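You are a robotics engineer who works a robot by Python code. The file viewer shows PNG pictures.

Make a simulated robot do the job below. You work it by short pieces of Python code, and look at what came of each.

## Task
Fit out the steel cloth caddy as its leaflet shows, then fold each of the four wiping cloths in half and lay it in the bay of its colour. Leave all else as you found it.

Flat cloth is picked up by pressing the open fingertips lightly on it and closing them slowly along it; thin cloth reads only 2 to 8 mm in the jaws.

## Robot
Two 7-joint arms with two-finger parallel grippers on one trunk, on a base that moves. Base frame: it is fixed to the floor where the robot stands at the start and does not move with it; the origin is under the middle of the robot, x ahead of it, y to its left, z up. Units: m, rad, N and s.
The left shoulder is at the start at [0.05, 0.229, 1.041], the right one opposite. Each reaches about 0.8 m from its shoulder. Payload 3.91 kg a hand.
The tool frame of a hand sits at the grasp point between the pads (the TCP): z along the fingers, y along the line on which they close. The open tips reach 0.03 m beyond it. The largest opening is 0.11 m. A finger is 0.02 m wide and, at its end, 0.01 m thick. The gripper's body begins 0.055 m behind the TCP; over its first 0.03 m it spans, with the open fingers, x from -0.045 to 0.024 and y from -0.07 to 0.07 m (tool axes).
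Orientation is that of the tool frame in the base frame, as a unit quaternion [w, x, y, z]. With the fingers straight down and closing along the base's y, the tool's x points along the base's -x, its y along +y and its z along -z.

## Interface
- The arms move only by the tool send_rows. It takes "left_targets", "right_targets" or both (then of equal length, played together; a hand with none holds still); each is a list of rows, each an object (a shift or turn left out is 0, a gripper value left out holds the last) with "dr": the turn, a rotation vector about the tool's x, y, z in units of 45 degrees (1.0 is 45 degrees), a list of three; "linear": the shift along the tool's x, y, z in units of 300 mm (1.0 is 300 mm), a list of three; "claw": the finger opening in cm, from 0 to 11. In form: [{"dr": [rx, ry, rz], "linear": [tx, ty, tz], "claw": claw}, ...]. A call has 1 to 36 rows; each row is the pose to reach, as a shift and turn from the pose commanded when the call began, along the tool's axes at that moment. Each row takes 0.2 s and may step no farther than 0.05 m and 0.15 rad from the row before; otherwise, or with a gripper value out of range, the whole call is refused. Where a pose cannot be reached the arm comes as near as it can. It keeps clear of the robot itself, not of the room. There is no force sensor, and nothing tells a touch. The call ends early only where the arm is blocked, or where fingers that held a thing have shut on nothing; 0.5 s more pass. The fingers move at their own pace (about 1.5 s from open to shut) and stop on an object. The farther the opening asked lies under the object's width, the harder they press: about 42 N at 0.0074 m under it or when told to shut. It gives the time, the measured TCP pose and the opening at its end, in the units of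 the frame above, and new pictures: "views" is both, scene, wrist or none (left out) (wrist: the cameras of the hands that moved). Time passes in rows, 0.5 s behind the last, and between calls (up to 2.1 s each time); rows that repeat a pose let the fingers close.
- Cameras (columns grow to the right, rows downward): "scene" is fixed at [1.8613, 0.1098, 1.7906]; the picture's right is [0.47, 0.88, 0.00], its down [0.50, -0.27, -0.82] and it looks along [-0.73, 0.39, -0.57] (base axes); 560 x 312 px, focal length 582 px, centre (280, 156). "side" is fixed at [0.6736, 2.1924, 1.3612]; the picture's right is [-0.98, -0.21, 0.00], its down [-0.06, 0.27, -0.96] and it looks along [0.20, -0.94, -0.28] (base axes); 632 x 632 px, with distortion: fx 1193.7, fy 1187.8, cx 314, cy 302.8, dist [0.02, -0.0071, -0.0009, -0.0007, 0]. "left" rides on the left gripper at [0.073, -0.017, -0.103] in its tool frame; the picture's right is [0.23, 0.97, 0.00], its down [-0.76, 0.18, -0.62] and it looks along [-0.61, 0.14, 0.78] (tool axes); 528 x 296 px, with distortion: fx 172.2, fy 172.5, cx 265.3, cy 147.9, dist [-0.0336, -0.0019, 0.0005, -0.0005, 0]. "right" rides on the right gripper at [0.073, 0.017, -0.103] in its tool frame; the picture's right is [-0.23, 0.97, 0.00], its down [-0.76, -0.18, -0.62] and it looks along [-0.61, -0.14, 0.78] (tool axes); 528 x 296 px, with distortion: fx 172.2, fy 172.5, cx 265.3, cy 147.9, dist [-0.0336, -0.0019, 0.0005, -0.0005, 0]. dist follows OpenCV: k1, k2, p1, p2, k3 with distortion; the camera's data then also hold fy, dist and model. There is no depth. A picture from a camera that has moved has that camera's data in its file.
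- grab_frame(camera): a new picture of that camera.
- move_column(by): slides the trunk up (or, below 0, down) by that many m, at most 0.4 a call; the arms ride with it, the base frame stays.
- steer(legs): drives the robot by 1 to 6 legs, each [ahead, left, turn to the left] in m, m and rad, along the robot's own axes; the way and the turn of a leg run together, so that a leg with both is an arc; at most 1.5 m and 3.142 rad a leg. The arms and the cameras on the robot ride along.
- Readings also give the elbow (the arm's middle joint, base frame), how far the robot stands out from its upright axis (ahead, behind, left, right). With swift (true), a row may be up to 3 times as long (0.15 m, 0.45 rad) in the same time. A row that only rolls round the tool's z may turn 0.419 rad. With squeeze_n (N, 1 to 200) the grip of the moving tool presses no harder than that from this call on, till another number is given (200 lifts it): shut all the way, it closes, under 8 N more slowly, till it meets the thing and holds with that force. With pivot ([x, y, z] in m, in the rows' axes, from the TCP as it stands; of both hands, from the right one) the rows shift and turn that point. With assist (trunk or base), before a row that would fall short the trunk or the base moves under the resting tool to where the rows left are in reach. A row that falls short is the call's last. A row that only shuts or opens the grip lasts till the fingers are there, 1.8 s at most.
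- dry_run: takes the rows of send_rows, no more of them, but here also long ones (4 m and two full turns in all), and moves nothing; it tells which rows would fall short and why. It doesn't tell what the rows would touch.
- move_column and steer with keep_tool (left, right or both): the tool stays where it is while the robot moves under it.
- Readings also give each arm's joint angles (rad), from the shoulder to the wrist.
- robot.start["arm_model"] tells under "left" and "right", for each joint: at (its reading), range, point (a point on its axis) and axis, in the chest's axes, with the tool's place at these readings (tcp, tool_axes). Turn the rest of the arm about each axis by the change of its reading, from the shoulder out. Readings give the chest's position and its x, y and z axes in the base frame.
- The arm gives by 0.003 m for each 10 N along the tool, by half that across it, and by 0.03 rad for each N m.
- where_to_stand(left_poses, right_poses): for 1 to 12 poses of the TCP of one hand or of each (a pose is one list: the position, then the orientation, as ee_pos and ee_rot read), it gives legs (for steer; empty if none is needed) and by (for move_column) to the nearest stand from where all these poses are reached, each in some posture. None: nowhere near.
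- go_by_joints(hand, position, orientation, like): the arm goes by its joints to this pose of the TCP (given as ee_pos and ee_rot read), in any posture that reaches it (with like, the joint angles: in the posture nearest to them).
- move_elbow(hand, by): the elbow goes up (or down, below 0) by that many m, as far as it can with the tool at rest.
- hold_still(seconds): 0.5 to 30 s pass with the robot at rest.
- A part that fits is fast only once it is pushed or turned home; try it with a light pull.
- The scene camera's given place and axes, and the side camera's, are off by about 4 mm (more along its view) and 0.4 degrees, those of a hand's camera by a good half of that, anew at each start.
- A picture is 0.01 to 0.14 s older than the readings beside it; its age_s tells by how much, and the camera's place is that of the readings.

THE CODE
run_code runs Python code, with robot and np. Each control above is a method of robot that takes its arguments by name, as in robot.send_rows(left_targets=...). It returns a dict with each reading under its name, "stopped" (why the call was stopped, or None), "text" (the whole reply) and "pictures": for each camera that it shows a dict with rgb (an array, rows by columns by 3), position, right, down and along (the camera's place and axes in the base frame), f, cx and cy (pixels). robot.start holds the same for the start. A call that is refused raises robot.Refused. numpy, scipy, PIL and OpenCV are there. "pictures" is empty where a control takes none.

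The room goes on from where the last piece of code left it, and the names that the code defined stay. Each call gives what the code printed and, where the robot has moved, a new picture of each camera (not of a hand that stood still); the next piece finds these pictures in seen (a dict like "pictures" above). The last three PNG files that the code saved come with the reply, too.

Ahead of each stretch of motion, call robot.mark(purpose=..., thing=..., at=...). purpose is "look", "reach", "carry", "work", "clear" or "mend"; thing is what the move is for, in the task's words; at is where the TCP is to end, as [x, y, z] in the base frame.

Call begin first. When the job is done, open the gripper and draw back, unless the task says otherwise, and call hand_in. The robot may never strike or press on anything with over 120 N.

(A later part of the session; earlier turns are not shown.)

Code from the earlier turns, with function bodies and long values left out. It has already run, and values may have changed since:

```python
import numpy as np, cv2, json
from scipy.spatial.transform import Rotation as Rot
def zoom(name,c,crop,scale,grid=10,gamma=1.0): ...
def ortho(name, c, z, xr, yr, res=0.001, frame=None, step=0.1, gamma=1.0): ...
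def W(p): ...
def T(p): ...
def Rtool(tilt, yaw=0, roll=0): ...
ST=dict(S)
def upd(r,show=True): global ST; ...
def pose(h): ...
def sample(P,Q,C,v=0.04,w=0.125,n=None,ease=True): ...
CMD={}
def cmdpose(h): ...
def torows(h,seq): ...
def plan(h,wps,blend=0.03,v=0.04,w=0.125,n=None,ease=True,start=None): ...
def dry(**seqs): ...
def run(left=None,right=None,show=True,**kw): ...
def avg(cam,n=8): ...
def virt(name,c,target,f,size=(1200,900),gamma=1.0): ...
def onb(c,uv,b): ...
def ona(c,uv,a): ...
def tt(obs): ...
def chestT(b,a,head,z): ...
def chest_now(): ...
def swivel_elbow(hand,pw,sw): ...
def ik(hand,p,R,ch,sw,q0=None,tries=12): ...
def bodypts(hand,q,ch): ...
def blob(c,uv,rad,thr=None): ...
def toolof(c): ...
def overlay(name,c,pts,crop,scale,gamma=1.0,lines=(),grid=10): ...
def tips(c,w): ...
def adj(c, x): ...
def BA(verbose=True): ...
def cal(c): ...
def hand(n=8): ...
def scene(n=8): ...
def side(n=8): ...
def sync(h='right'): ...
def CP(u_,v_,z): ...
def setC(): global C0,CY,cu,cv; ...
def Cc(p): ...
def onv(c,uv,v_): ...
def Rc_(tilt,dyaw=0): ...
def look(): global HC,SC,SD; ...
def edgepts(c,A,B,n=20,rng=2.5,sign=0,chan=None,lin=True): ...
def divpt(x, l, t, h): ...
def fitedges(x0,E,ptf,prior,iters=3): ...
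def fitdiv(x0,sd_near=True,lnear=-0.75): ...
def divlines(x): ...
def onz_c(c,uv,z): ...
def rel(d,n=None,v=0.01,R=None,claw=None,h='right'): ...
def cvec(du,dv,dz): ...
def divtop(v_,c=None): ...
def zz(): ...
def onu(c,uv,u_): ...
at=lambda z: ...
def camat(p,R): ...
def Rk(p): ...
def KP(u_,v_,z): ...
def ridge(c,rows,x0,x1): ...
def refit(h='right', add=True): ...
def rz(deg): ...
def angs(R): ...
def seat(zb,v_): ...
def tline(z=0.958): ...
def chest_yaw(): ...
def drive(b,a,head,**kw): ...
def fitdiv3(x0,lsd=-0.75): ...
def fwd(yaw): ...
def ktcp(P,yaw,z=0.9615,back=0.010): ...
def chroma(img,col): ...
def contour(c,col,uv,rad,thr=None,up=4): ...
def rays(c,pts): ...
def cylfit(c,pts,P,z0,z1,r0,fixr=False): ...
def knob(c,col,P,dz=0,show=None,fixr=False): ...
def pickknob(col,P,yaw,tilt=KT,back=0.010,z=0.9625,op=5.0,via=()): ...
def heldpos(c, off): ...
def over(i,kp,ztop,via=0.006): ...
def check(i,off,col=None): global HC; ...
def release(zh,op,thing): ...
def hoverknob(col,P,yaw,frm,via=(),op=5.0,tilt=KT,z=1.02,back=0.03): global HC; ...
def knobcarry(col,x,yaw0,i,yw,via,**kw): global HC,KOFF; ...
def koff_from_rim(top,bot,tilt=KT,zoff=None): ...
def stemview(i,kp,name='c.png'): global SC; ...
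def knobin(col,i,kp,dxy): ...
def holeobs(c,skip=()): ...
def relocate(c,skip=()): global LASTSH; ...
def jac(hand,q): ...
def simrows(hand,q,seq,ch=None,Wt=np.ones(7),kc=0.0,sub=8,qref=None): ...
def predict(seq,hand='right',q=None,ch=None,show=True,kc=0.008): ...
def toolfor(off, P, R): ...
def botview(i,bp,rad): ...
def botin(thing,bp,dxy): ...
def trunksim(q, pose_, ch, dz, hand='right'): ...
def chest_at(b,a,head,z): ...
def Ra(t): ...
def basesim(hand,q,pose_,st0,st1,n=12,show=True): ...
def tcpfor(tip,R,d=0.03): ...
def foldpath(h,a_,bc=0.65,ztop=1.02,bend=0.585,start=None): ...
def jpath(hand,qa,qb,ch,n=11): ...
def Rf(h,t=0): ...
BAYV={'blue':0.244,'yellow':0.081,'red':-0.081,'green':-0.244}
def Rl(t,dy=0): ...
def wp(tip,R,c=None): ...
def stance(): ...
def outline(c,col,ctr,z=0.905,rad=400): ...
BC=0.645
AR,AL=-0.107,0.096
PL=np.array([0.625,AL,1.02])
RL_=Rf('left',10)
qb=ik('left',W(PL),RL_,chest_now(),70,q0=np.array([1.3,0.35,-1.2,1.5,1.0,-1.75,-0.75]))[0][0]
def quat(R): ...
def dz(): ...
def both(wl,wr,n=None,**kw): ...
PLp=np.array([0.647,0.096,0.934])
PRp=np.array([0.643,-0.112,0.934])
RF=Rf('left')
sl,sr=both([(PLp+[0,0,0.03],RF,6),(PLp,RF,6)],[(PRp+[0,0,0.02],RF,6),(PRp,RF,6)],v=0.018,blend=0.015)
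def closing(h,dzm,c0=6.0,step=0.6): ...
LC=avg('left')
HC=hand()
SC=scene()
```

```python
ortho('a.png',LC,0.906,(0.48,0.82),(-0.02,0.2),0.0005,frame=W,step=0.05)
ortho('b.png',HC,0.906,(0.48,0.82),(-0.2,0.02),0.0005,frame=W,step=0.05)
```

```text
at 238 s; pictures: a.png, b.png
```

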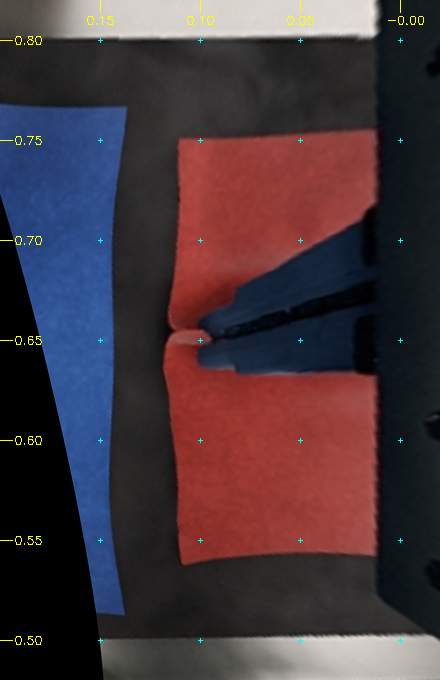

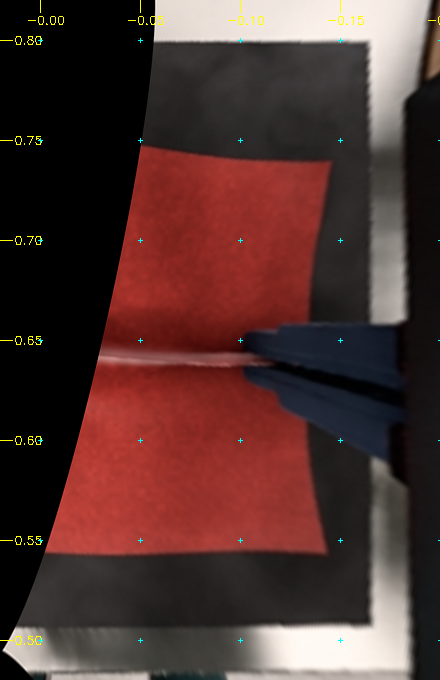

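```python
def tipof(h): p,R=CMD[h];return T(p+0.03*R[:,2])
TL,TR=tipof('left'),tipof('right');print(TL,TR)
def lifts(T0,da): return [wp((T0[0]+0.008,T0[1]+da*0.3,0.96),Rf('left',15),0),wp((T0[0]+0.04,T0[1]+da,1.032),Rf('left',40),0)]
sl,sr=both(lifts(TL,-0.018),lifts(TR,-0.018),v=0.018,w=0.09,blend=0.02)
predict(sl,'left');predict(sr)
robot.mark(purpose='work',thing='red wiping cloth',at=sl[-1][0].tolist())
r=run(left=sl,right=sr)
LC=avg('left');HC=hand();SC=scene();SD=side()
zoom('a.png',SC,(0,130,140,280),6,grid=0);zoom('b.png',SD,(480,120,632,280),6,grid=0)
```

```text
[0.647  0.096  0.9045] [ 0.643  -0.112   0.9052]
pred q [ 1.3   0.45 -1.24  1.7   0.71 -1.5  -0.46] elbow z 1.113..1.135 end [0.413 0.34  1.135] lip clear el 0.250 wr 0.082 wr z max 1.201 err 0.0001 limit margin [1.67 0.71 1.33 0.82 1.7  0.37 2.24]
pred q [ 1.2   0.55 -1.11  1.79 -2.46  1.54 -0.53] elbow z 1.086..1.115 end [ 0.402 -0.382  1.115] lip clear el 0.268 wr 0.084 wr z max 1.201 err 0.0001 limit margin [1.77 0.72 1.46 0.73 0.4  0.27 2.24]
t 240.0 stopped None base(b,a) [ 0.0892 -0.0075] head 0.9 chest z 1.2072
  left tcp [0.6669 0.0771 1.0549] w 0.0022 elbow [0.4125 0.3413 1.138 ] q [ 1.306  0.45  -1.253  1.702  0.719 -1.492 -0.449]
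  right tcp [ 0.6644 -0.13    1.0552] w 0.0025 elbow [ 0.4012 -0.3765  1.104 ] q [ 1.154  0.531 -1.052  1.782 -2.491  1.571 -0.572]
  err left [-0.7822 -0.859  -0.0813] mm [-0.0588 -0.1127 -0.3551] deg
  err right [ 0.6894 -0.034   0.2187] mm [-0.3348  0.3306  0.3052] deg
at 241 s; pictures: scene, right, left, side, a.png, b.png
```

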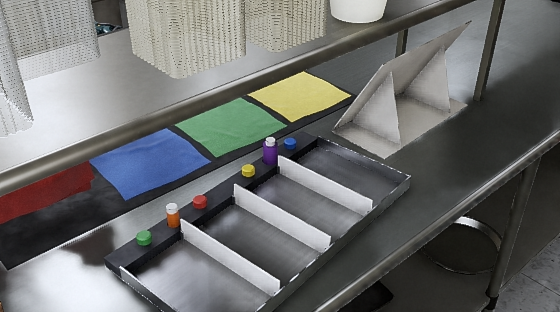

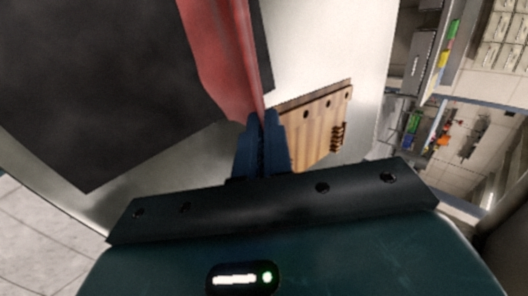

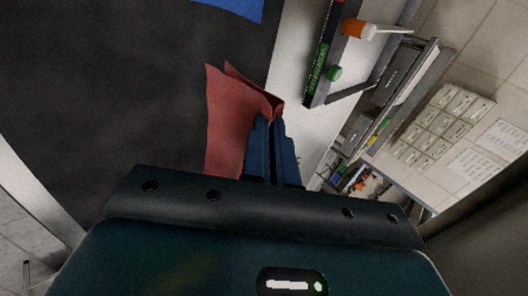

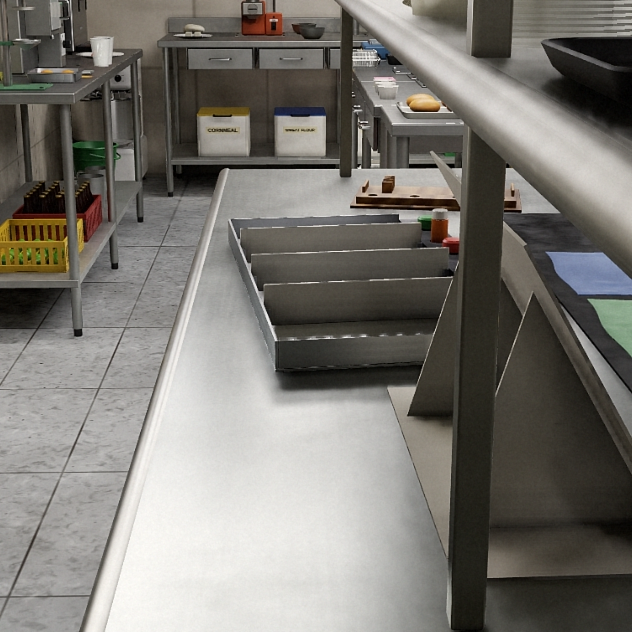

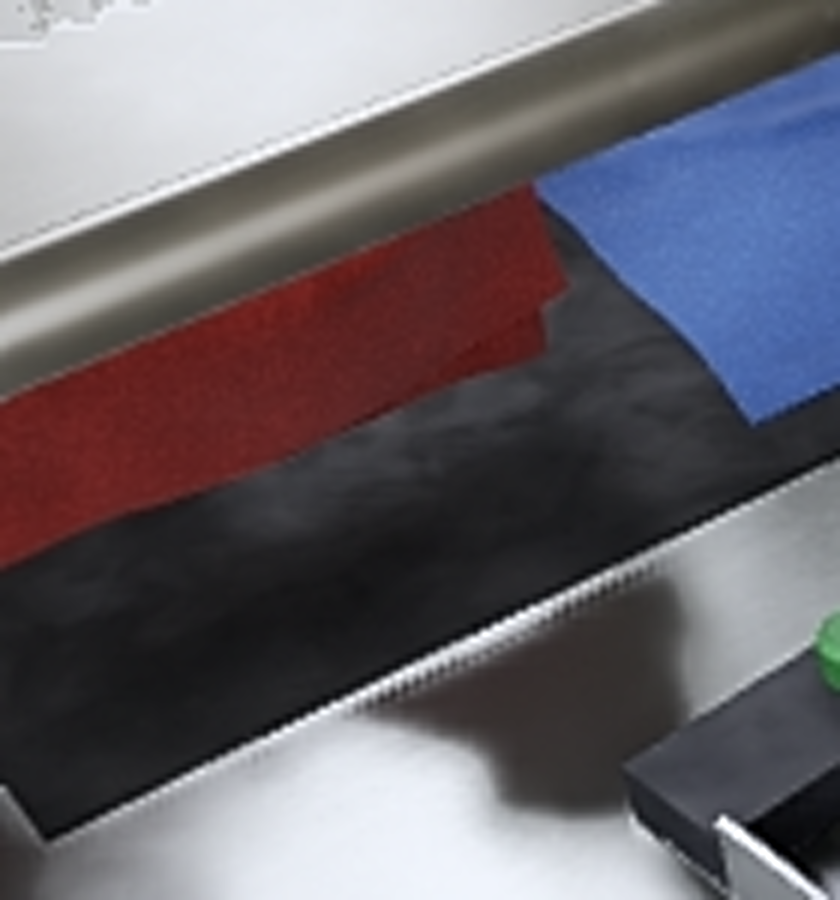

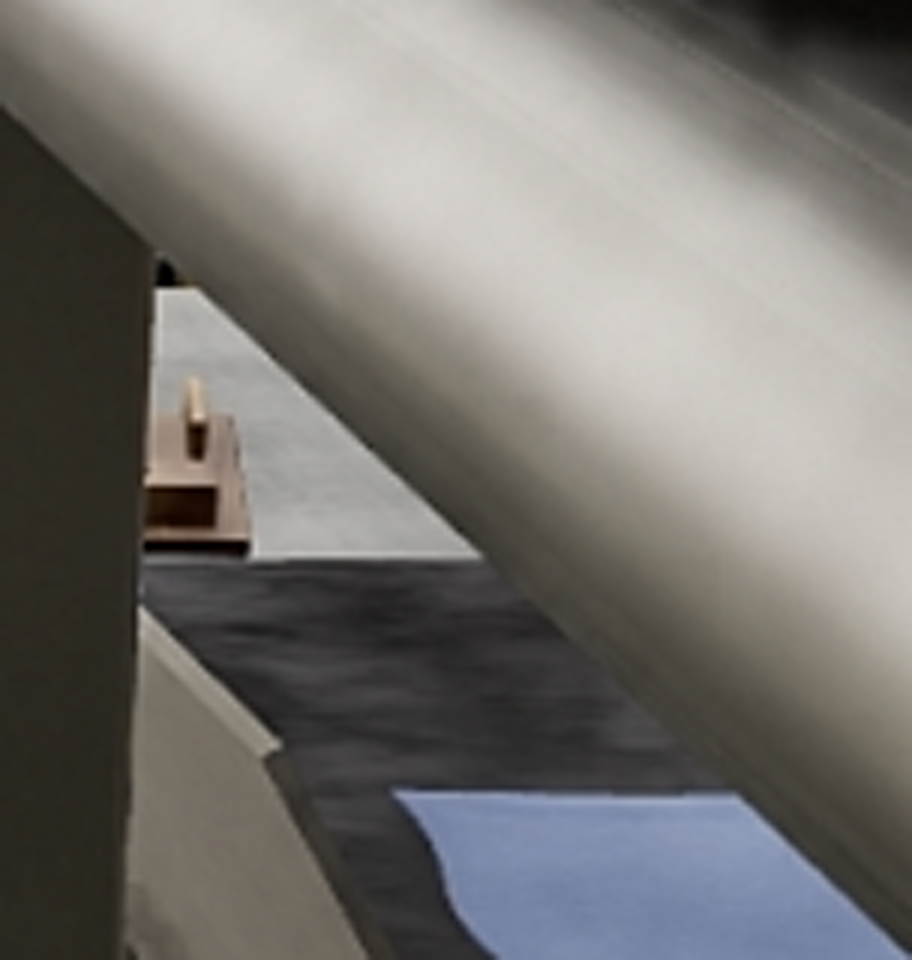

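```python
print(tt([(LC,(205,62)),(SC,(90.5,188.7))]));print(tt([(LC,(225,60)),(SC,(94.3,177.5))]))
zoom('a.png',LC,(170,40,330,190),6,grid=10,gamma=0.8)
```

```text
(array([0.6832, 0.0887, 0.9169]), [0.0012, 0.0012])
(array([0.6905, 0.1011, 0.949 ]), [0.001, 0.001])
at 241 s; pictures: a.png
```

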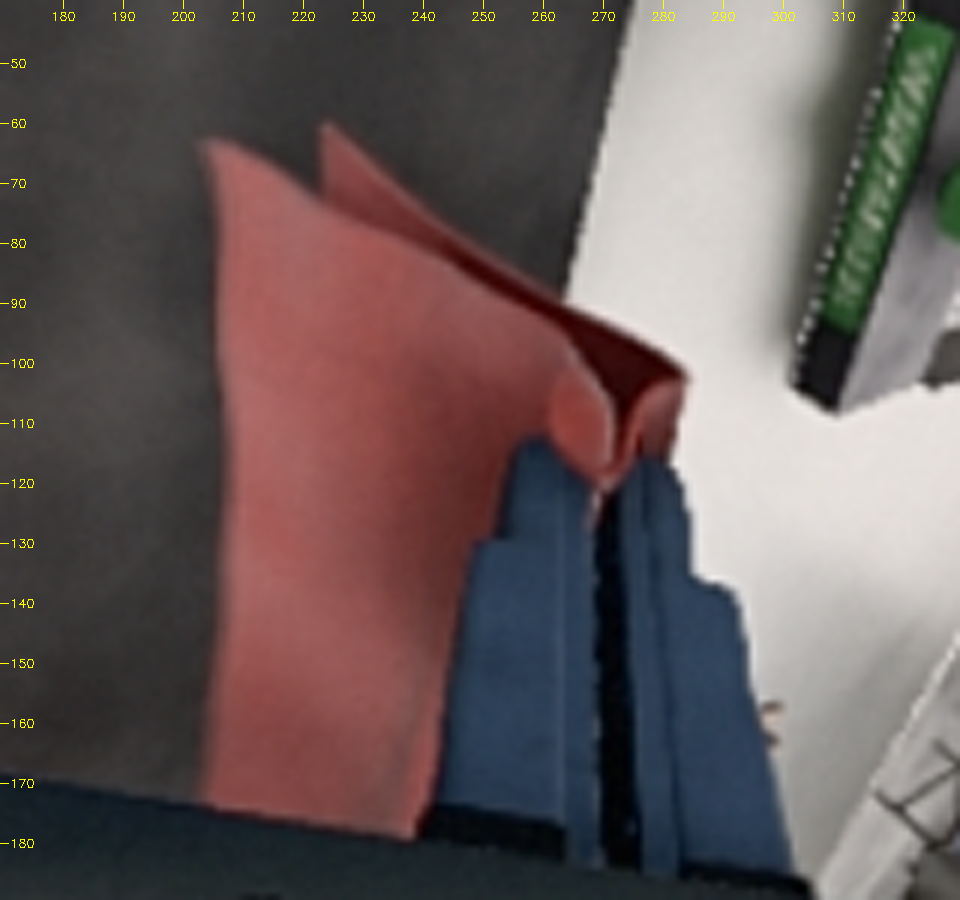

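```python
TL,TR=tipof('left'),tipof('right')
def lays(T0): return [wp((T0[0]-0.022,T0[1],1.005),Rf('left',42),0),wp((T0[0]-0.085,T0[1],0.945),Rf('left',45),0),wp((T0[0]-0.118,T0[1],0.919),Rf('left',45),0)]
sl,sr=both(lays(TL),lays(TR),v=0.016,w=0.09,blend=0.02)
predict(sl,'left');predict(sr);dry(left=sl,right=sr)
robot.mark(purpose='work',thing='red wiping cloth',at=sl[-1][0].tolist())
r=run(left=sl,right=sr)
LC=avg('left');HC=hand();SC=scene()
zoom('a.png',SC,(0,130,140,280),6,grid=0);zoom('b.png',LC,(170,20,380,190),5,grid=10,gamma=0.8)
```

```text
pred q [ 0.99  0.57 -1.43  2.1   0.28 -1.55 -0.13] elbow z 1.061..1.134 end [0.362 0.374 1.061] lip clear el 0.252 wr 0.115 wr z max 1.194 err 0.0000 limit margin [1.68 0.86 1.13 0.41 2.16 0.46 2.57]
pred q [ 0.97  0.72 -1.42  2.18 -2.86  1.51 -0.13] elbow z 1.050..1.101 end [ 0.35  -0.425  1.07 ] lip clear el 0.279 wr 0.119 wr z max 1.194 err 0.0000 limit margin [1.83 0.95 1.15 0.33 0.   0.44 2.46]
{'left': 12, 'right': 12} every row is in reach
t 244.1 stopped None base(b,a) [ 0.0892 -0.0075] head 0.9 chest z 1.2063
  left tcp [0.547  0.0772 0.9397] w 0.0022 elbow [0.3661 0.3748 1.0681] q [ 1.028  0.576 -1.471  2.103  0.295 -1.536 -0.106]
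  right tcp [ 0.544  -0.1301  0.9412] w 0.0025 elbow [ 0.3475 -0.4253  1.0661] q [ 0.948  0.719 -1.391  2.187 -2.868  1.51  -0.154]
  err left [-0.749  -0.7746 -0.5132] mm [-0.0343 -0.0978 -0.3044] deg
  err right [ 0.1671 -0.1266  0.9868] mm [ 0.0538 -0.3212  0.275 ] deg
at 244 s; pictures: scene, right, left, side, a.png, b.png
```

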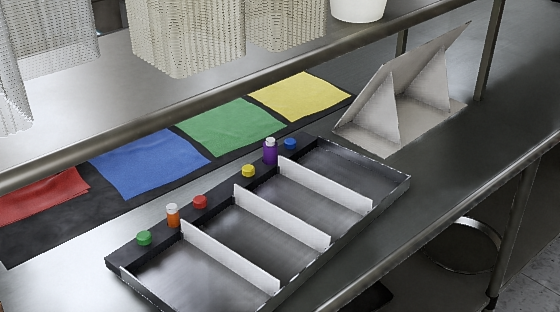

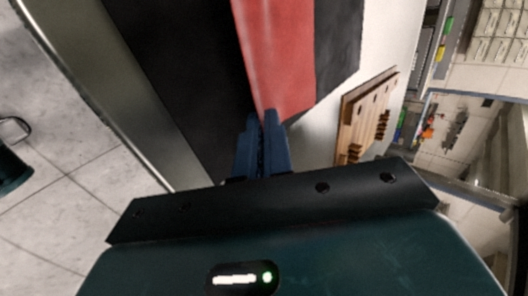

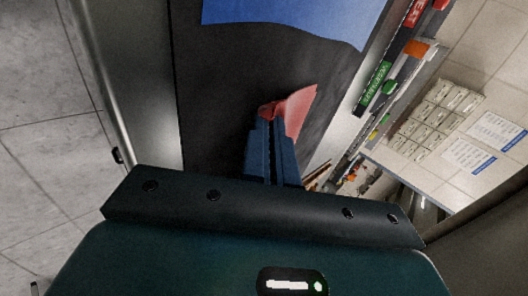

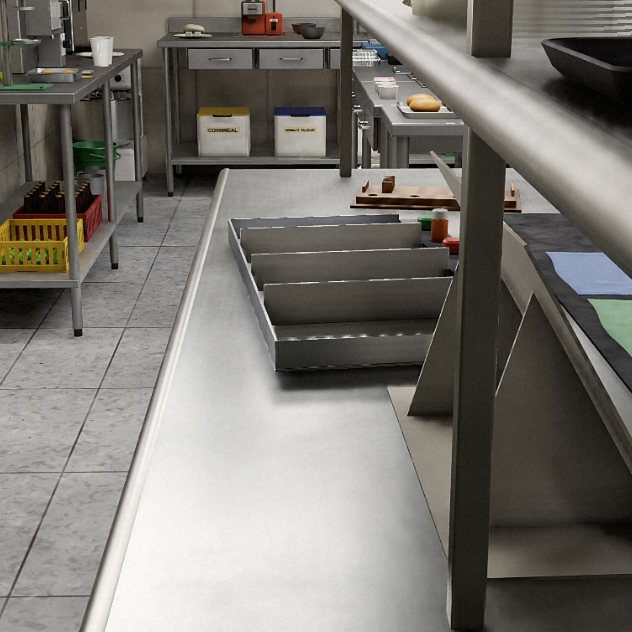

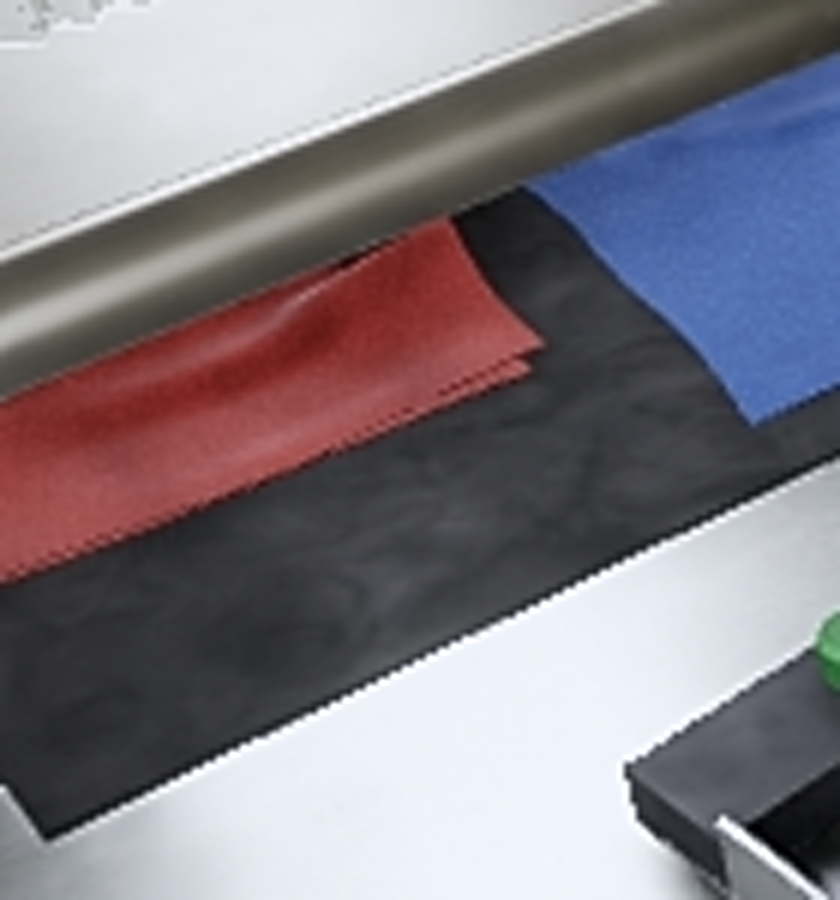

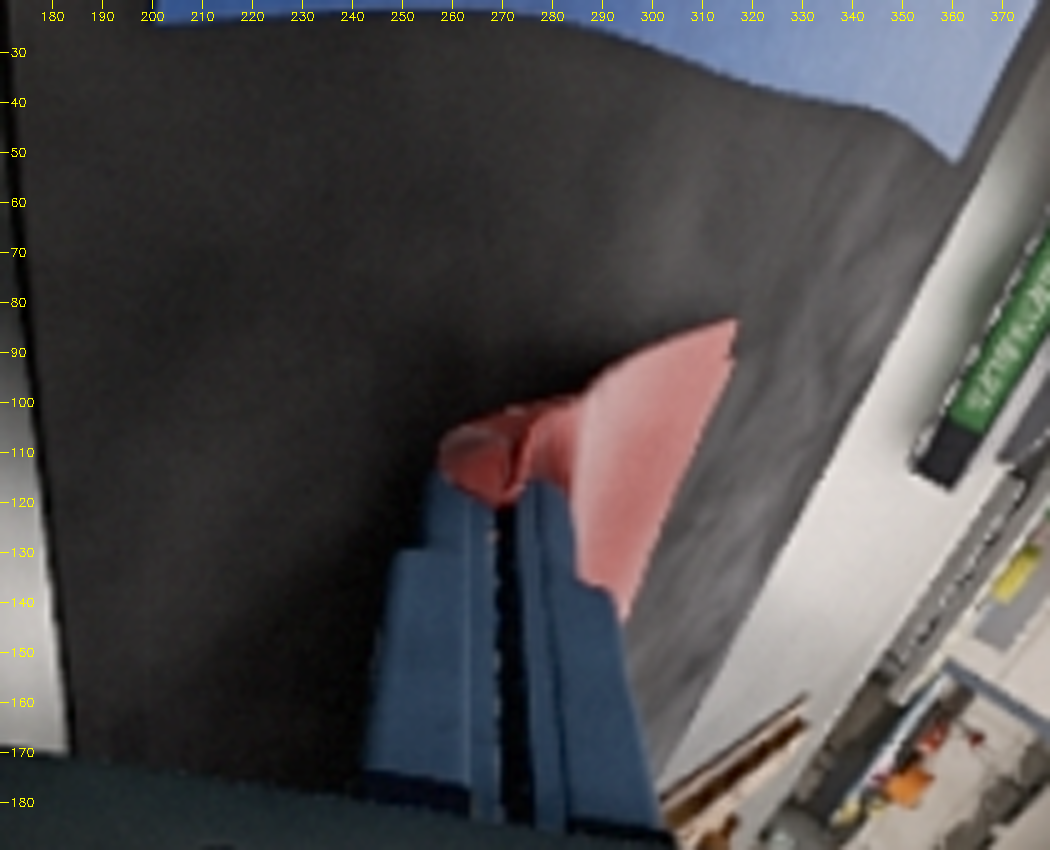

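```python
TL,TR=tipof('left'),tipof('right');R45=Rf('left',45)
def letgo(h,T0):
    a=plan(h,[wp(T0+[0.006,0,0.007],R45,2.8)],n=1);a=[(a[0][0],R45,2.8)]*2
    return a
RE=Rtool(0,0,180)
def REt(t): return Rot.from_rotvec(-np.radians(t)*W(np.array([1.,0,0]))).as_matrix()@RE   # t>0: the +a (outer) finger is lower
print(T(REt(6)[:,1]),T(REt(6)[:,2]))
al,ar=letgo('left',TL),letgo('right',TR)
bl=plan('left',[wp(TL+[-0.03,0,0.018],R45,2.8),wp(TL+[-0.02,0.01,0.06],Rl(25,-25),4),wp((0.605,0.085,0.965),REt(6),5)],start=al[-1],v=0.025,blend=0.02)
br=plan('right',[wp(TR+[-0.03,0,0.018],R45,2.8),wp(TR+[-0.02,-0.02,0.06],Rf('left',25),4),wp((0.57,-0.17,0.985),Rf('left',10),6)],start=ar[-1],v=0.025,blend=0.02)
sl,sr=al+bl,ar+br;print(len(sl),len(sr))
predict(sl,'left');predict(sr)
```

```text
[ 0.     -0.9945  0.1045] [ 0.     -0.1045 -0.9945]
19 10
pred q [ 1.35  0.44 -1.31  1.45  1.41 -1.62 -2.18] elbow z 1.070..1.148 end [0.416 0.339 1.148] lip clear el 0.241 wr 0.068 wr z max 1.184 err 0.0000 limit margin [1.62 0.85 1.11 0.3  1.45 0.38 0.82]
pred q [ 1.2   0.69 -1.12  1.87 -1.95  1.76 -0.51] elbow z 1.068..1.124 end [ 0.382 -0.419  1.124] lip clear el 0.282 wr 0.119 wr z max 1.202 err 0.0000 limit margin [1.77 1.09 1.19 0.22 0.02 0.24 2.49]
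at 244 s; pictures: none, as the robot has not moved
```

```python
robot.mark(purpose='clear',thing='red wiping cloth',at=sl[-1][0].tolist())
r=run(left=sl,right=sr);refit('left');refit('right')
LC=avg('left');HC=hand();SC=scene()
ortho('a.png',LC,0.909,(0.48,0.75),(-0.2,0.2),0.0004,frame=W,step=0.05)
ortho('b.png',SC,0.909,(0.48,0.75),(-0.2,0.2),0.0004,frame=W,step=0.05)
```

```text
t 248.4 stopped None base(b,a) [ 0.0892 -0.0075] head 0.9 chest z 1.2063
  left tcp [0.6045 0.0883 0.9947] w 0.0482 elbow [0.4167 0.3413 1.1529] q [ 1.368  0.45  -1.342  1.454  1.435 -1.599 -2.18 ]
  right tcp [ 0.565  -0.1696  1.0156] w 0.0596 elbow [ 0.3835 -0.4165  1.1209] q [ 1.189  0.681 -1.098  1.861 -1.953  1.785 -0.517]
  err left [-0.4732  0.1611 -0.1357] mm [-0.1139  0.0224  0.0381] deg
  err right [0.2397 0.3651 1.0558] mm [-0.2358  0.3106  0.0421] deg
at 248 s; pictures: scene, right, left, side, a.png, b.png
```

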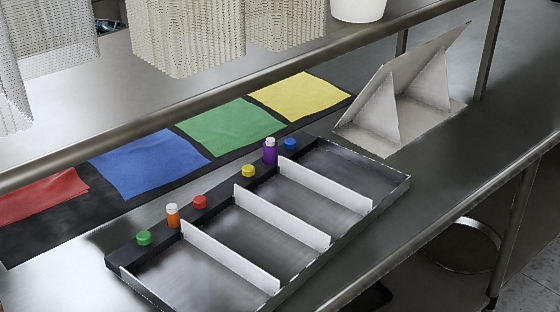

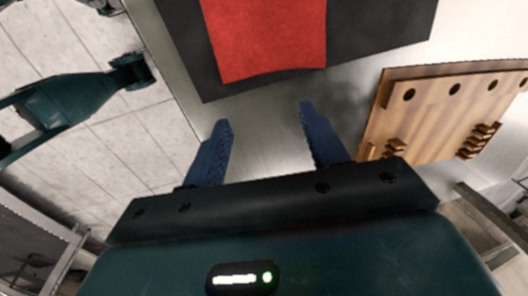

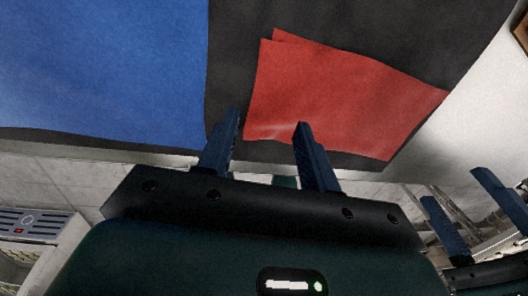

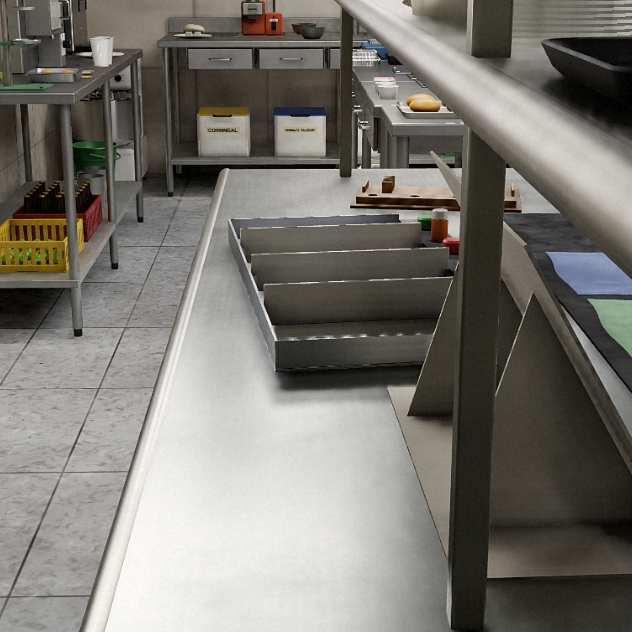

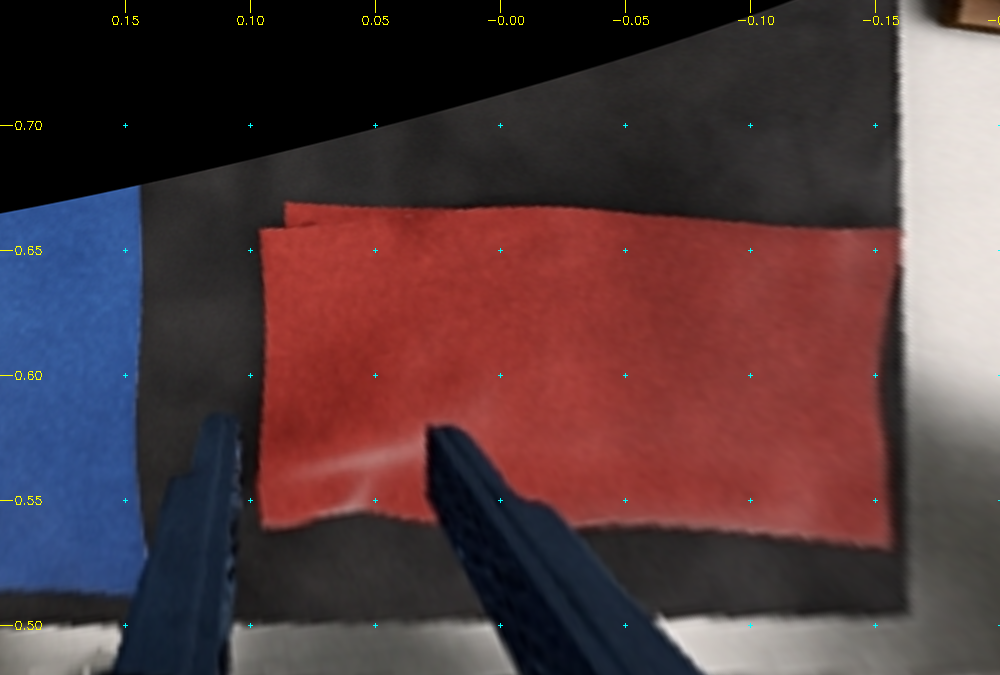

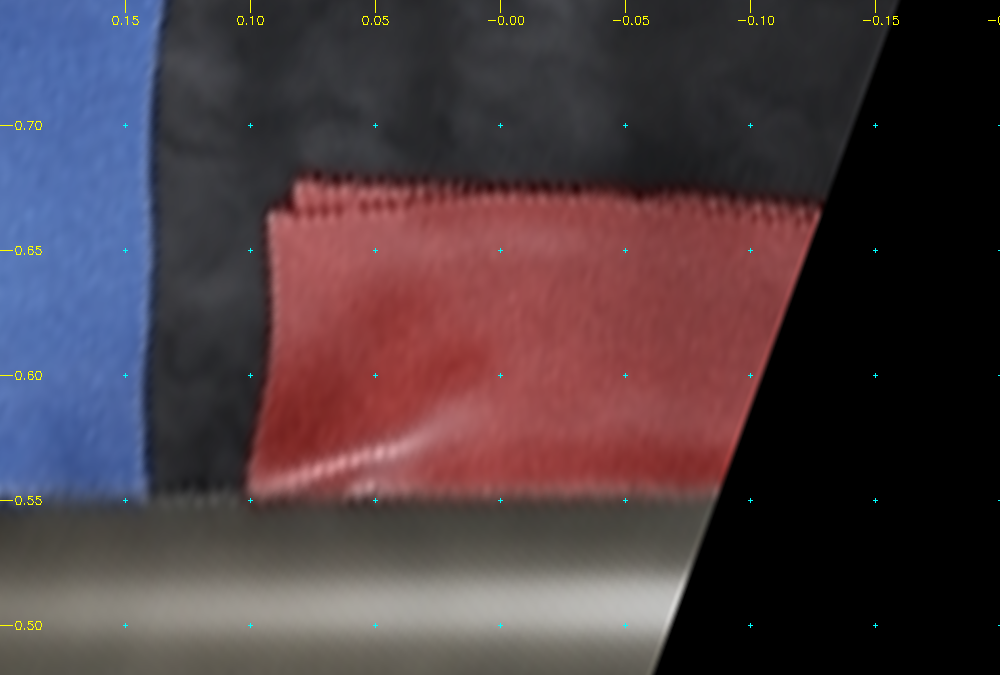

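```python
BE=0.603;AIN=0.044
tip=np.array([BE,AIN+0.0275,0.9048])
s=plan('left',[wp(tip+[0,0,0.02],REt(5),5.5),wp(tip,REt(5),5.5)],v=0.016,blend=0.015)
robot.mark(purpose='reach',thing='red wiping cloth',at=s[-1][0].tolist())
r=run(left=s);print(dz())
LC=avg('left');SC=scene()
zoom('a.png',LC,(180,50,380,190),5,grid=10,gamma=0.8)
```

```text
t 249.9 stopped None base(b,a) [ 0.0892 -0.0075] head 0.9 chest z 1.2075
  left tcp [0.6028 0.0728 0.9377] w 0.0543 elbow [0.4171 0.3257 1.1309] q [ 1.297  0.4   -1.417  1.407  1.36  -1.499 -2.171]
  right tcp [ 0.5645 -0.1699  1.016 ] w 0.0596 elbow [ 0.3825 -0.4163  1.121 ] q [ 1.187  0.681 -1.1    1.861 -1.955  1.784 -0.518]
  err left [-0.1899 -1.339   3.0142] mm [ 0.2373 -0.2508  0.0502] deg
{'right': np.float64(0.6), 'left': np.float64(3.0)}
at 250 s; pictures: scene, left, side, a.png
```

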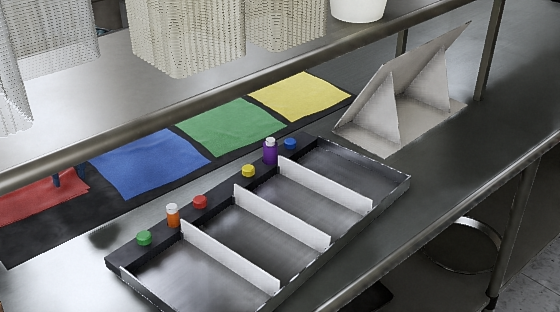

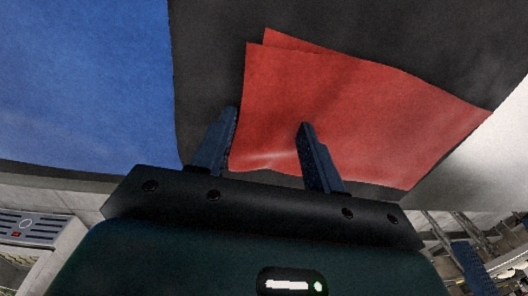

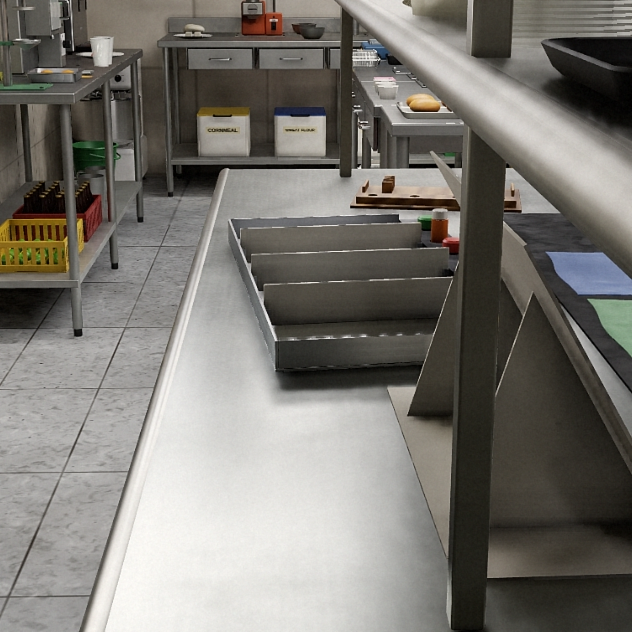

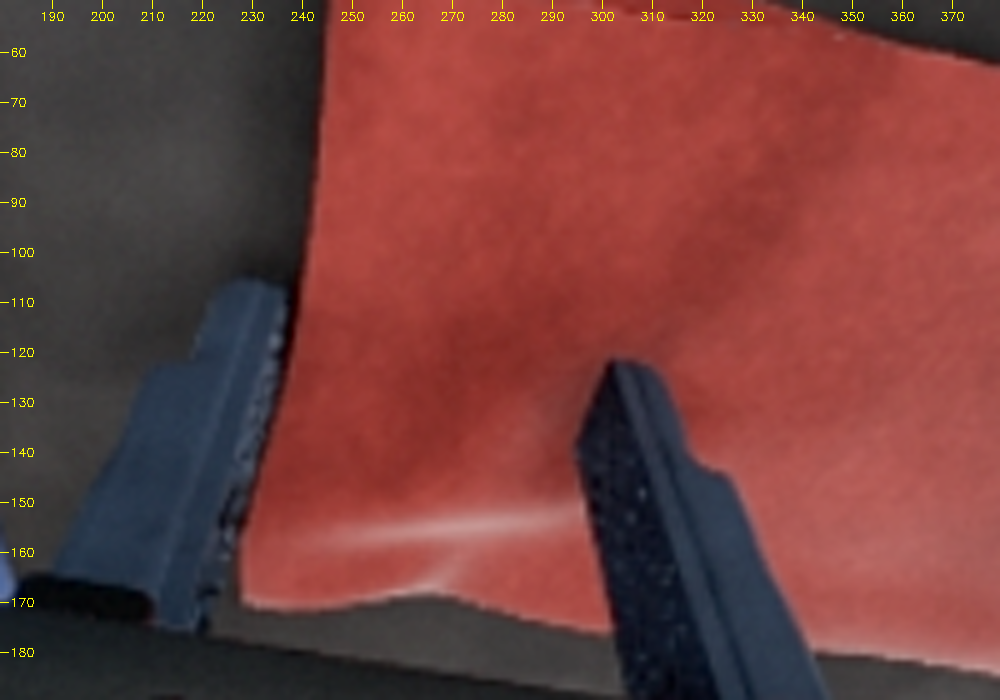

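```python
def tipz(h='left'): p,R=pose(h);return T(p+0.03*R[:,2])
print(tipz())
tip=np.array([BE,AIN+0.0275,0.9052])
s=plan('left',[wp(tip,REt(2.5),5.5)],n=1)
r=run(left=s);print(dz(),tipz())
```

```text
[0.6029 0.0703 0.9078]
t 250.4 stopped None base(b,a) [ 0.0892 -0.0075] head 0.9 chest z 1.2069
  left tcp [0.6033 0.0715 0.9361] w 0.0543 elbow [0.4206 0.3189 1.1329] q [ 1.309  0.375 -1.436  1.389  1.347 -1.527 -2.159]
  right tcp [ 0.565  -0.17    1.0153] w 0.0596 elbow [ 0.3825 -0.4163  1.121 ] q [ 1.187  0.681 -1.1    1.861 -1.955  1.784 -0.518]
  err left [ 0.3355 -1.2875  0.9286] mm [0.083  0.0516 0.0248] deg
{'right': np.float64(-0.1), 'left': np.float64(0.9)} [0.6033 0.0703 0.9061]
at 250 s; pictures: scene, side
```

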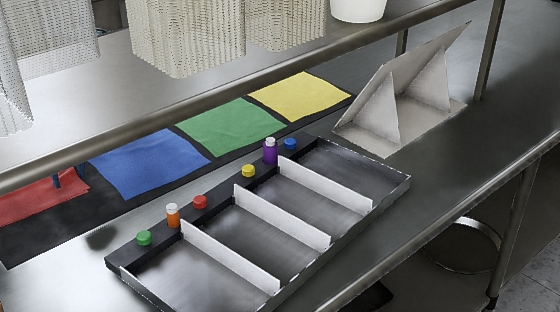

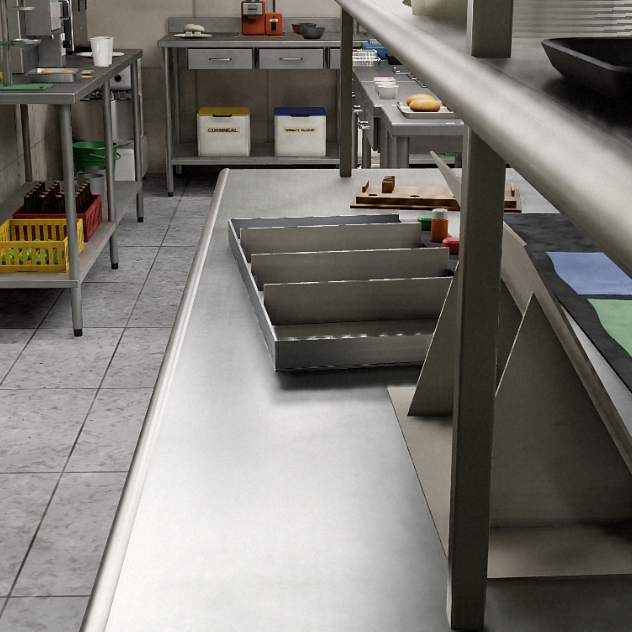

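```python
def scoop(BE,AIN,c0=5.5,z=0.9045):
    rows=[]
    for c in list(np.arange(c0,1.25,-0.7))+[0]:
        ce=max(c,0.4);t=np.interp(ce,[0.4,c0],[5,2])
        rows.append((W(tcpfor((BE,AIN+ce/200,z+np.interp(ce,[0.4,c0],[0.0008,0])),REt(t))),REt(t),c))
    return rows+[rows[-1]]
s=scoop(BE,AIN)
robot.mark(purpose='work',thing='red wiping cloth',at=s[-1][0].tolist())
r=run(left=s);print(dz(),tipz())
LC=avg('left');SC=scene()
zoom('a.png',LC,(180,20,400,190),5,grid=10,gamma=0.8);zoom('b.png',SC,(0,140,120,240),8,grid=0)
```

```text
t 252.4 stopped None base(b,a) [ 0.0892 -0.0075] head 0.9 chest z 1.207
  left tcp [0.603  0.0486 0.936 ] w 0.0101 elbow [0.4239 0.3068 1.129 ] q [ 1.295  0.333 -1.417  1.365  1.351 -1.503 -2.149]
  right tcp [ 0.5649 -0.1696  1.0157] w 0.0596 elbow [ 0.3825 -0.4163  1.121 ] q [ 1.187  0.681 -1.1    1.861 -1.955  1.784 -0.518]
  err left [ 0.0483 -0.043   0.8142] mm [ 0.0357 -0.0017 -0.0747] deg
{'right': np.float64(0.3), 'left': np.float64(0.8)} [0.603  0.046  0.9061]
at 253 s; pictures: scene, left, side, a.png, b.png
```

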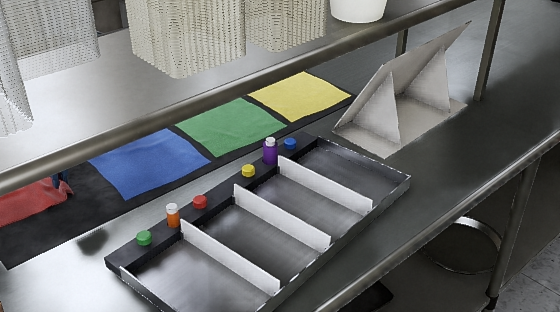

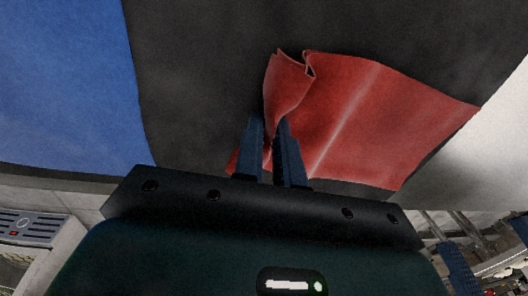

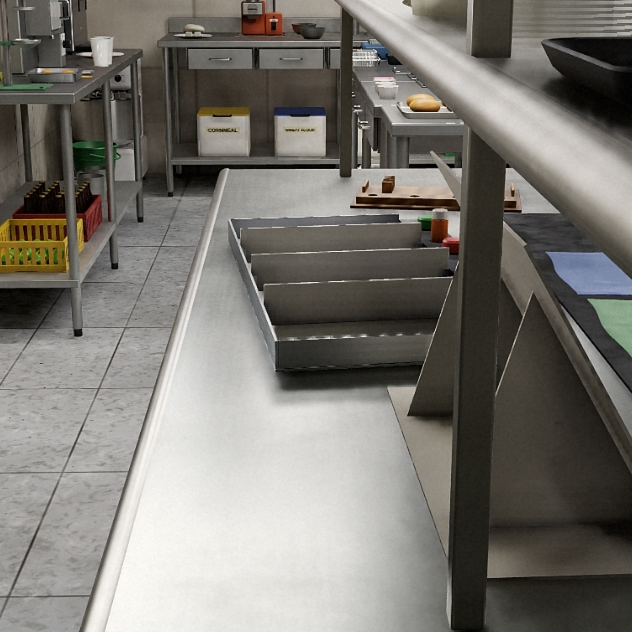

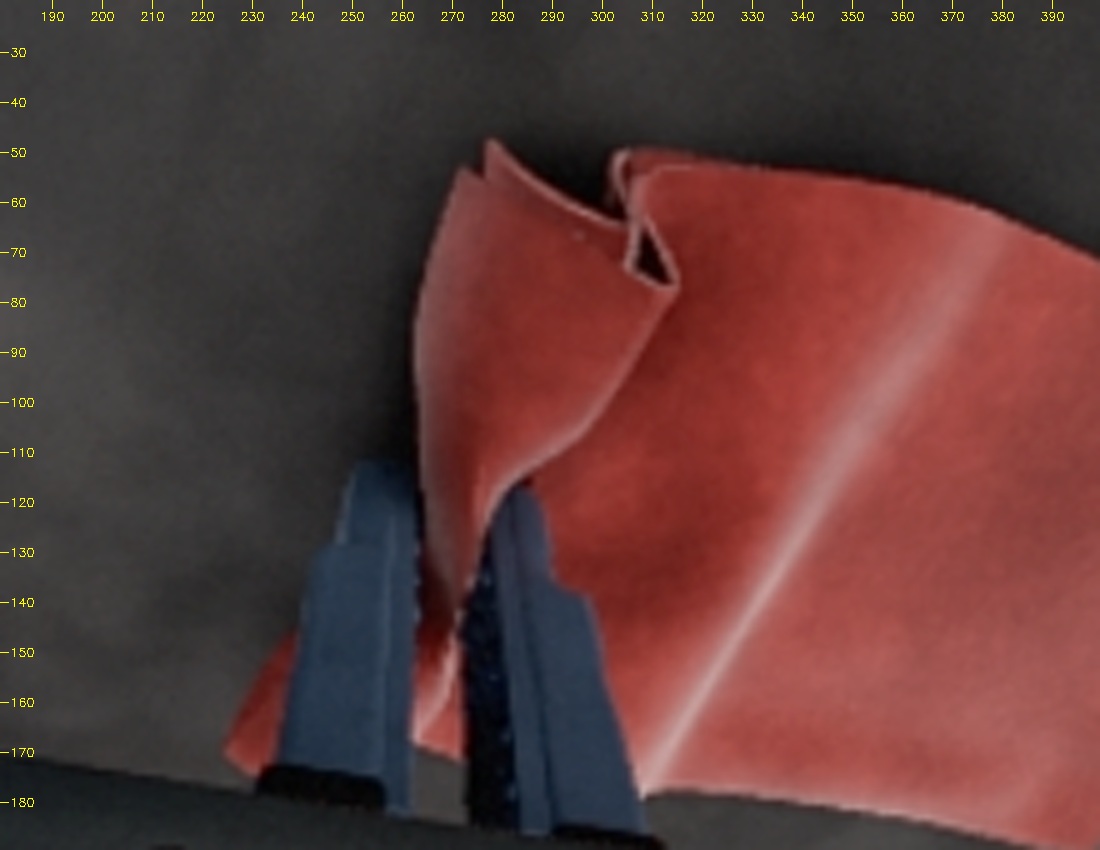

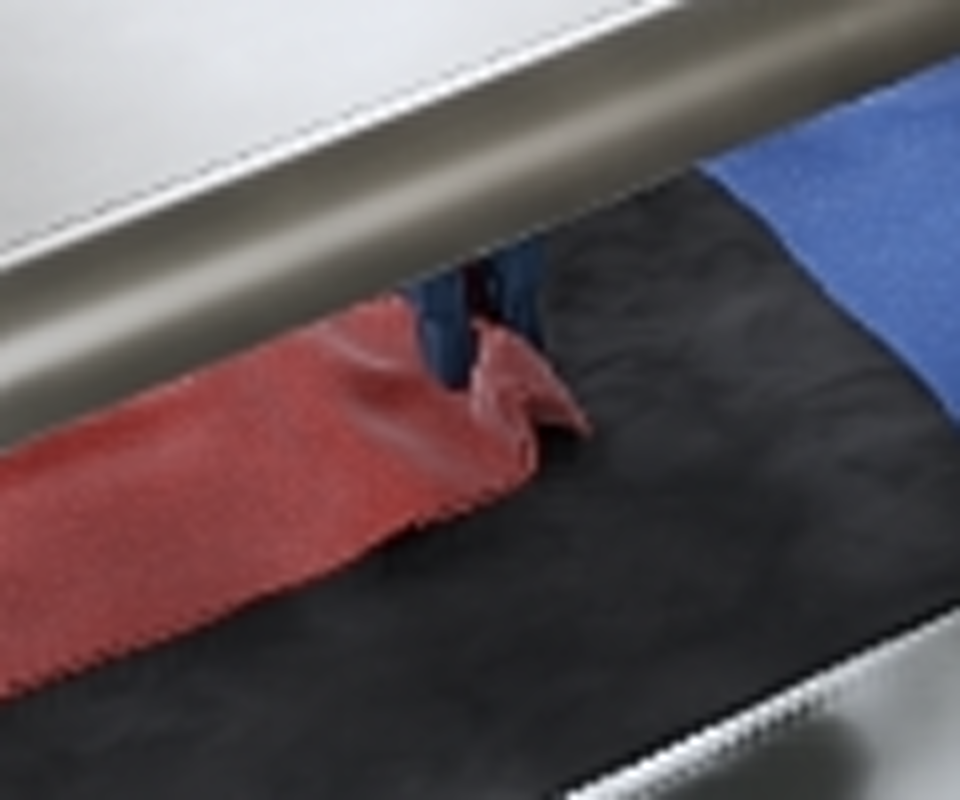

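```python
g=robot.grab_frame(camera='left');print(g.get('left_gripper_width'))
T0=tipof('left');STF=stance();print(T0,STF)
def pipeline(col,STL,H,Rh,mid=None,ufar=0.275):
    v=BAYV[col];T0=tipof('left')
    s1=plan('left',[wp(T0+[0,-0.02,0.07],Rl(20,-92),0),wp(T0+[0.02,-0.06,0.19],Rl(55,-70),0),wp(H,Rh,0)],v=0.03,blend=0.03);Q=predict(s1,'left')
    q2=basesim('left',Q[-1],s1[-1],stance(),STL);ch2=chest_at(*STL)
    s2=plan('left',[wp(CP(-0.07,v-0.01,1.165),Rl(84,-12),0),wp(CP(0.1,v,1.165),Rl(85),0),wp(CP(ufar,v,1.16),Rl(85),0)],start=s1[-1]);Q=predict(s2,'left',q=q2,ch=ch2)
    s3=plan('left',[wp(CP(ufar,v,1.11),Rl(82),0),wp(CP(0.175,v,1.01),Rl(58),0),wp(CP(0.07,v,0.925),Rl(25),0)],start=s2[-1],v=0.025);Q=predict(s3,'left',q=Q[-1],ch=ch2)
    return s1,s3,Q[-1],ch2
for H,Rh in(((0.78,0.03,1.16),Rl(80,-40)),((0.8,0.08,1.16),Rl(80,-35))):
    s1,s3,qe,ch2=pipeline('red',(0.18,0.24,-58,1.207),H,Rh);print(len(s1))
```

```text
None
[0.603  0.046  0.9053] (np.float64(0.08916298677165528), np.float64(-0.007513440620489675), np.float64(0.9093533192444148), 1.207)
pred q [ 1.07  0.41 -0.84  1.53  0.64 -0.66 -1.2 ] elbow z 1.080..1.133 end [0.395 0.334 1.08 ] lip clear el 0.245 wr 0.064 wr z max 1.220 err 0.0001 limit margin [1.67 0.76 1.19 0.73 1.4  0.51 0.87]
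basesim q [ 0.33  1.15 -0.21  2.39  0.07 -1.43 -0.42] elbow z 1.049..1.090 bmax 0.67 [0.671 0.417 1.09 ] err 0.0000 marg [1.28 0.88 1.78 0.12 2.33 0.58 1.9 ] j2max 1.15
pred q [ 0.95  1.07 -0.29  0.7  -0.26 -0.58 -0.51] elbow z 1.058..1.139 end [0.701 0.346 1.134] lip clear el 0.072 wr 0.027 wr z max 1.197 err 0.0000 limit margin [0.54 1.23 1.91 0.07 2.6  0.53 2.49]
pred q [ 0.28  1.21 -0.07  1.26  0.83 -1.38 -0.68] elbow z 1.105..1.131 end [0.672 0.43  1.105] lip clear el 0.077 wr 0.186 wr z max 1.170 err 0.0000 limit margin [1.23 1.34 2.27 0.65 2.03 0.62 2.33]
15
pred q [ 1.07  0.47 -0.81  1.5   0.63 -0.65 -1.2 ] elbow z 1.083..1.133 end [0.388 0.35  1.083] lip clear el 0.245 wr 0.056 wr z max 1.220 err 0.0001 limit margin [1.67 0.76 1.19 0.73 1.4  0.51 0.87]
basesim q [-0.1   1.32  0.17  2.43  0.11 -1.4  -0.27] elbow z 1.057..1.133 bmax 0.66 [0.663 0.468 1.133] err 0.0000 marg [0.86 0.94 1.81 0.08 2.34 0.61 1.91] j2max 1.32
pred q [ 0.95  1.07 -0.29  0.7  -0.26 -0.58 -0.52] elbow z 1.057..1.137 end [0.701 0.346 1.133] lip clear el 0.074 wr 0.027 wr z max 1.197 err 0.0000 limit margin [0.53 1.23 1.91 0.07 2.6  0.54 2.49]
pred q [ 0.28  1.2  -0.07  1.26  0.82 -1.39 -0.68] elbow z 1.103..1.130 end [0.672 0.429 1.103] lip clear el 0.078 wr 0.186 wr z max 1.170 err 0.0000 limit margin [1.23 1.34 2.28 0.65 2.04 0.62 2.32]
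16
at 253 s; pictures: none, as the robot has not moved
```

```python
STL=(0.18,0.24,-58,1.207)
s1,s3,qe,ch2=pipeline('red',STL,(0.79,0.01,1.15),Rl(84,-42))
robot.mark(purpose='carry',thing='red wiping cloth',at=W(tcpfor(CP(0.07,BAYV['red'],0.925),Rl(25))).tolist())
r=run(left=s1);refit('left')
LC=avg('left');SC=scene();SD=side();HC=hand()
zoom('a.png',LC,(140,20,380,190),4,grid=10,gamma=0.8);zoom('b.png',SC,(0,120,140,280),6,grid=0)
```

```text
pred q [ 1.03  0.35 -0.82  1.45  0.63 -0.53 -1.28] elbow z 1.065..1.133 end [0.395 0.315 1.065] lip clear el 0.245 wr 0.073 wr z max 1.220 err 0.0001 limit margin [1.67 0.75 1.19 0.73 1.4  0.51 0.87]
basesim q [ 0.23  0.88 -0.09  2.32 -0.09 -1.28 -0.64] elbow z 1.010..1.050 bmax 0.64 [0.636 0.39  1.017] err 0.0000 marg [1.19 0.8  1.82 0.2  2.36 0.73 1.81] j2max 0.88
pred q [ 0.93  1.02 -0.13  0.7  -0.32 -0.57 -0.61] elbow z 1.014..1.125 end [0.7   0.336 1.125] lip clear el 0.083 wr 0.028 wr z max 1.187 err 0.0000 limit margin [0.7  1.26 1.97 0.09 2.54 0.57 2.33]
pred q [ 0.29  1.05  0.14  1.26  0.63 -1.49 -0.8 ] elbow z 1.066..1.122 end [0.663 0.409 1.066] lip clear el 0.086 wr 0.186 wr z max 1.170 err 0.0000 limit margin [1.24 1.41 2.43 0.65 2.24 0.51 2.2 ]
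t 256.0 stopped None base(b,a) [ 0.0892 -0.0075] head 0.9 chest z 1.2072
  left tcp [0.7656 0.0263 1.1533] w 0.0036 elbow [0.3961 0.3194 1.071 ] q [ 1.045  0.363 -0.855  1.452  0.632 -0.518 -1.244]
  right tcp [ 0.5651 -0.1697  1.0156] w 0.0596 elbow [ 0.3825 -0.4163  1.121 ] q [ 1.187  0.681 -1.1    1.861 -1.955  1.784 -0.518]
  err left [ 0.186  -0.5903  0.1641] mm [-0.1502  0.1401 -0.2076] deg
at 257 s; pictures: scene, left, side, a.png, b.png
```

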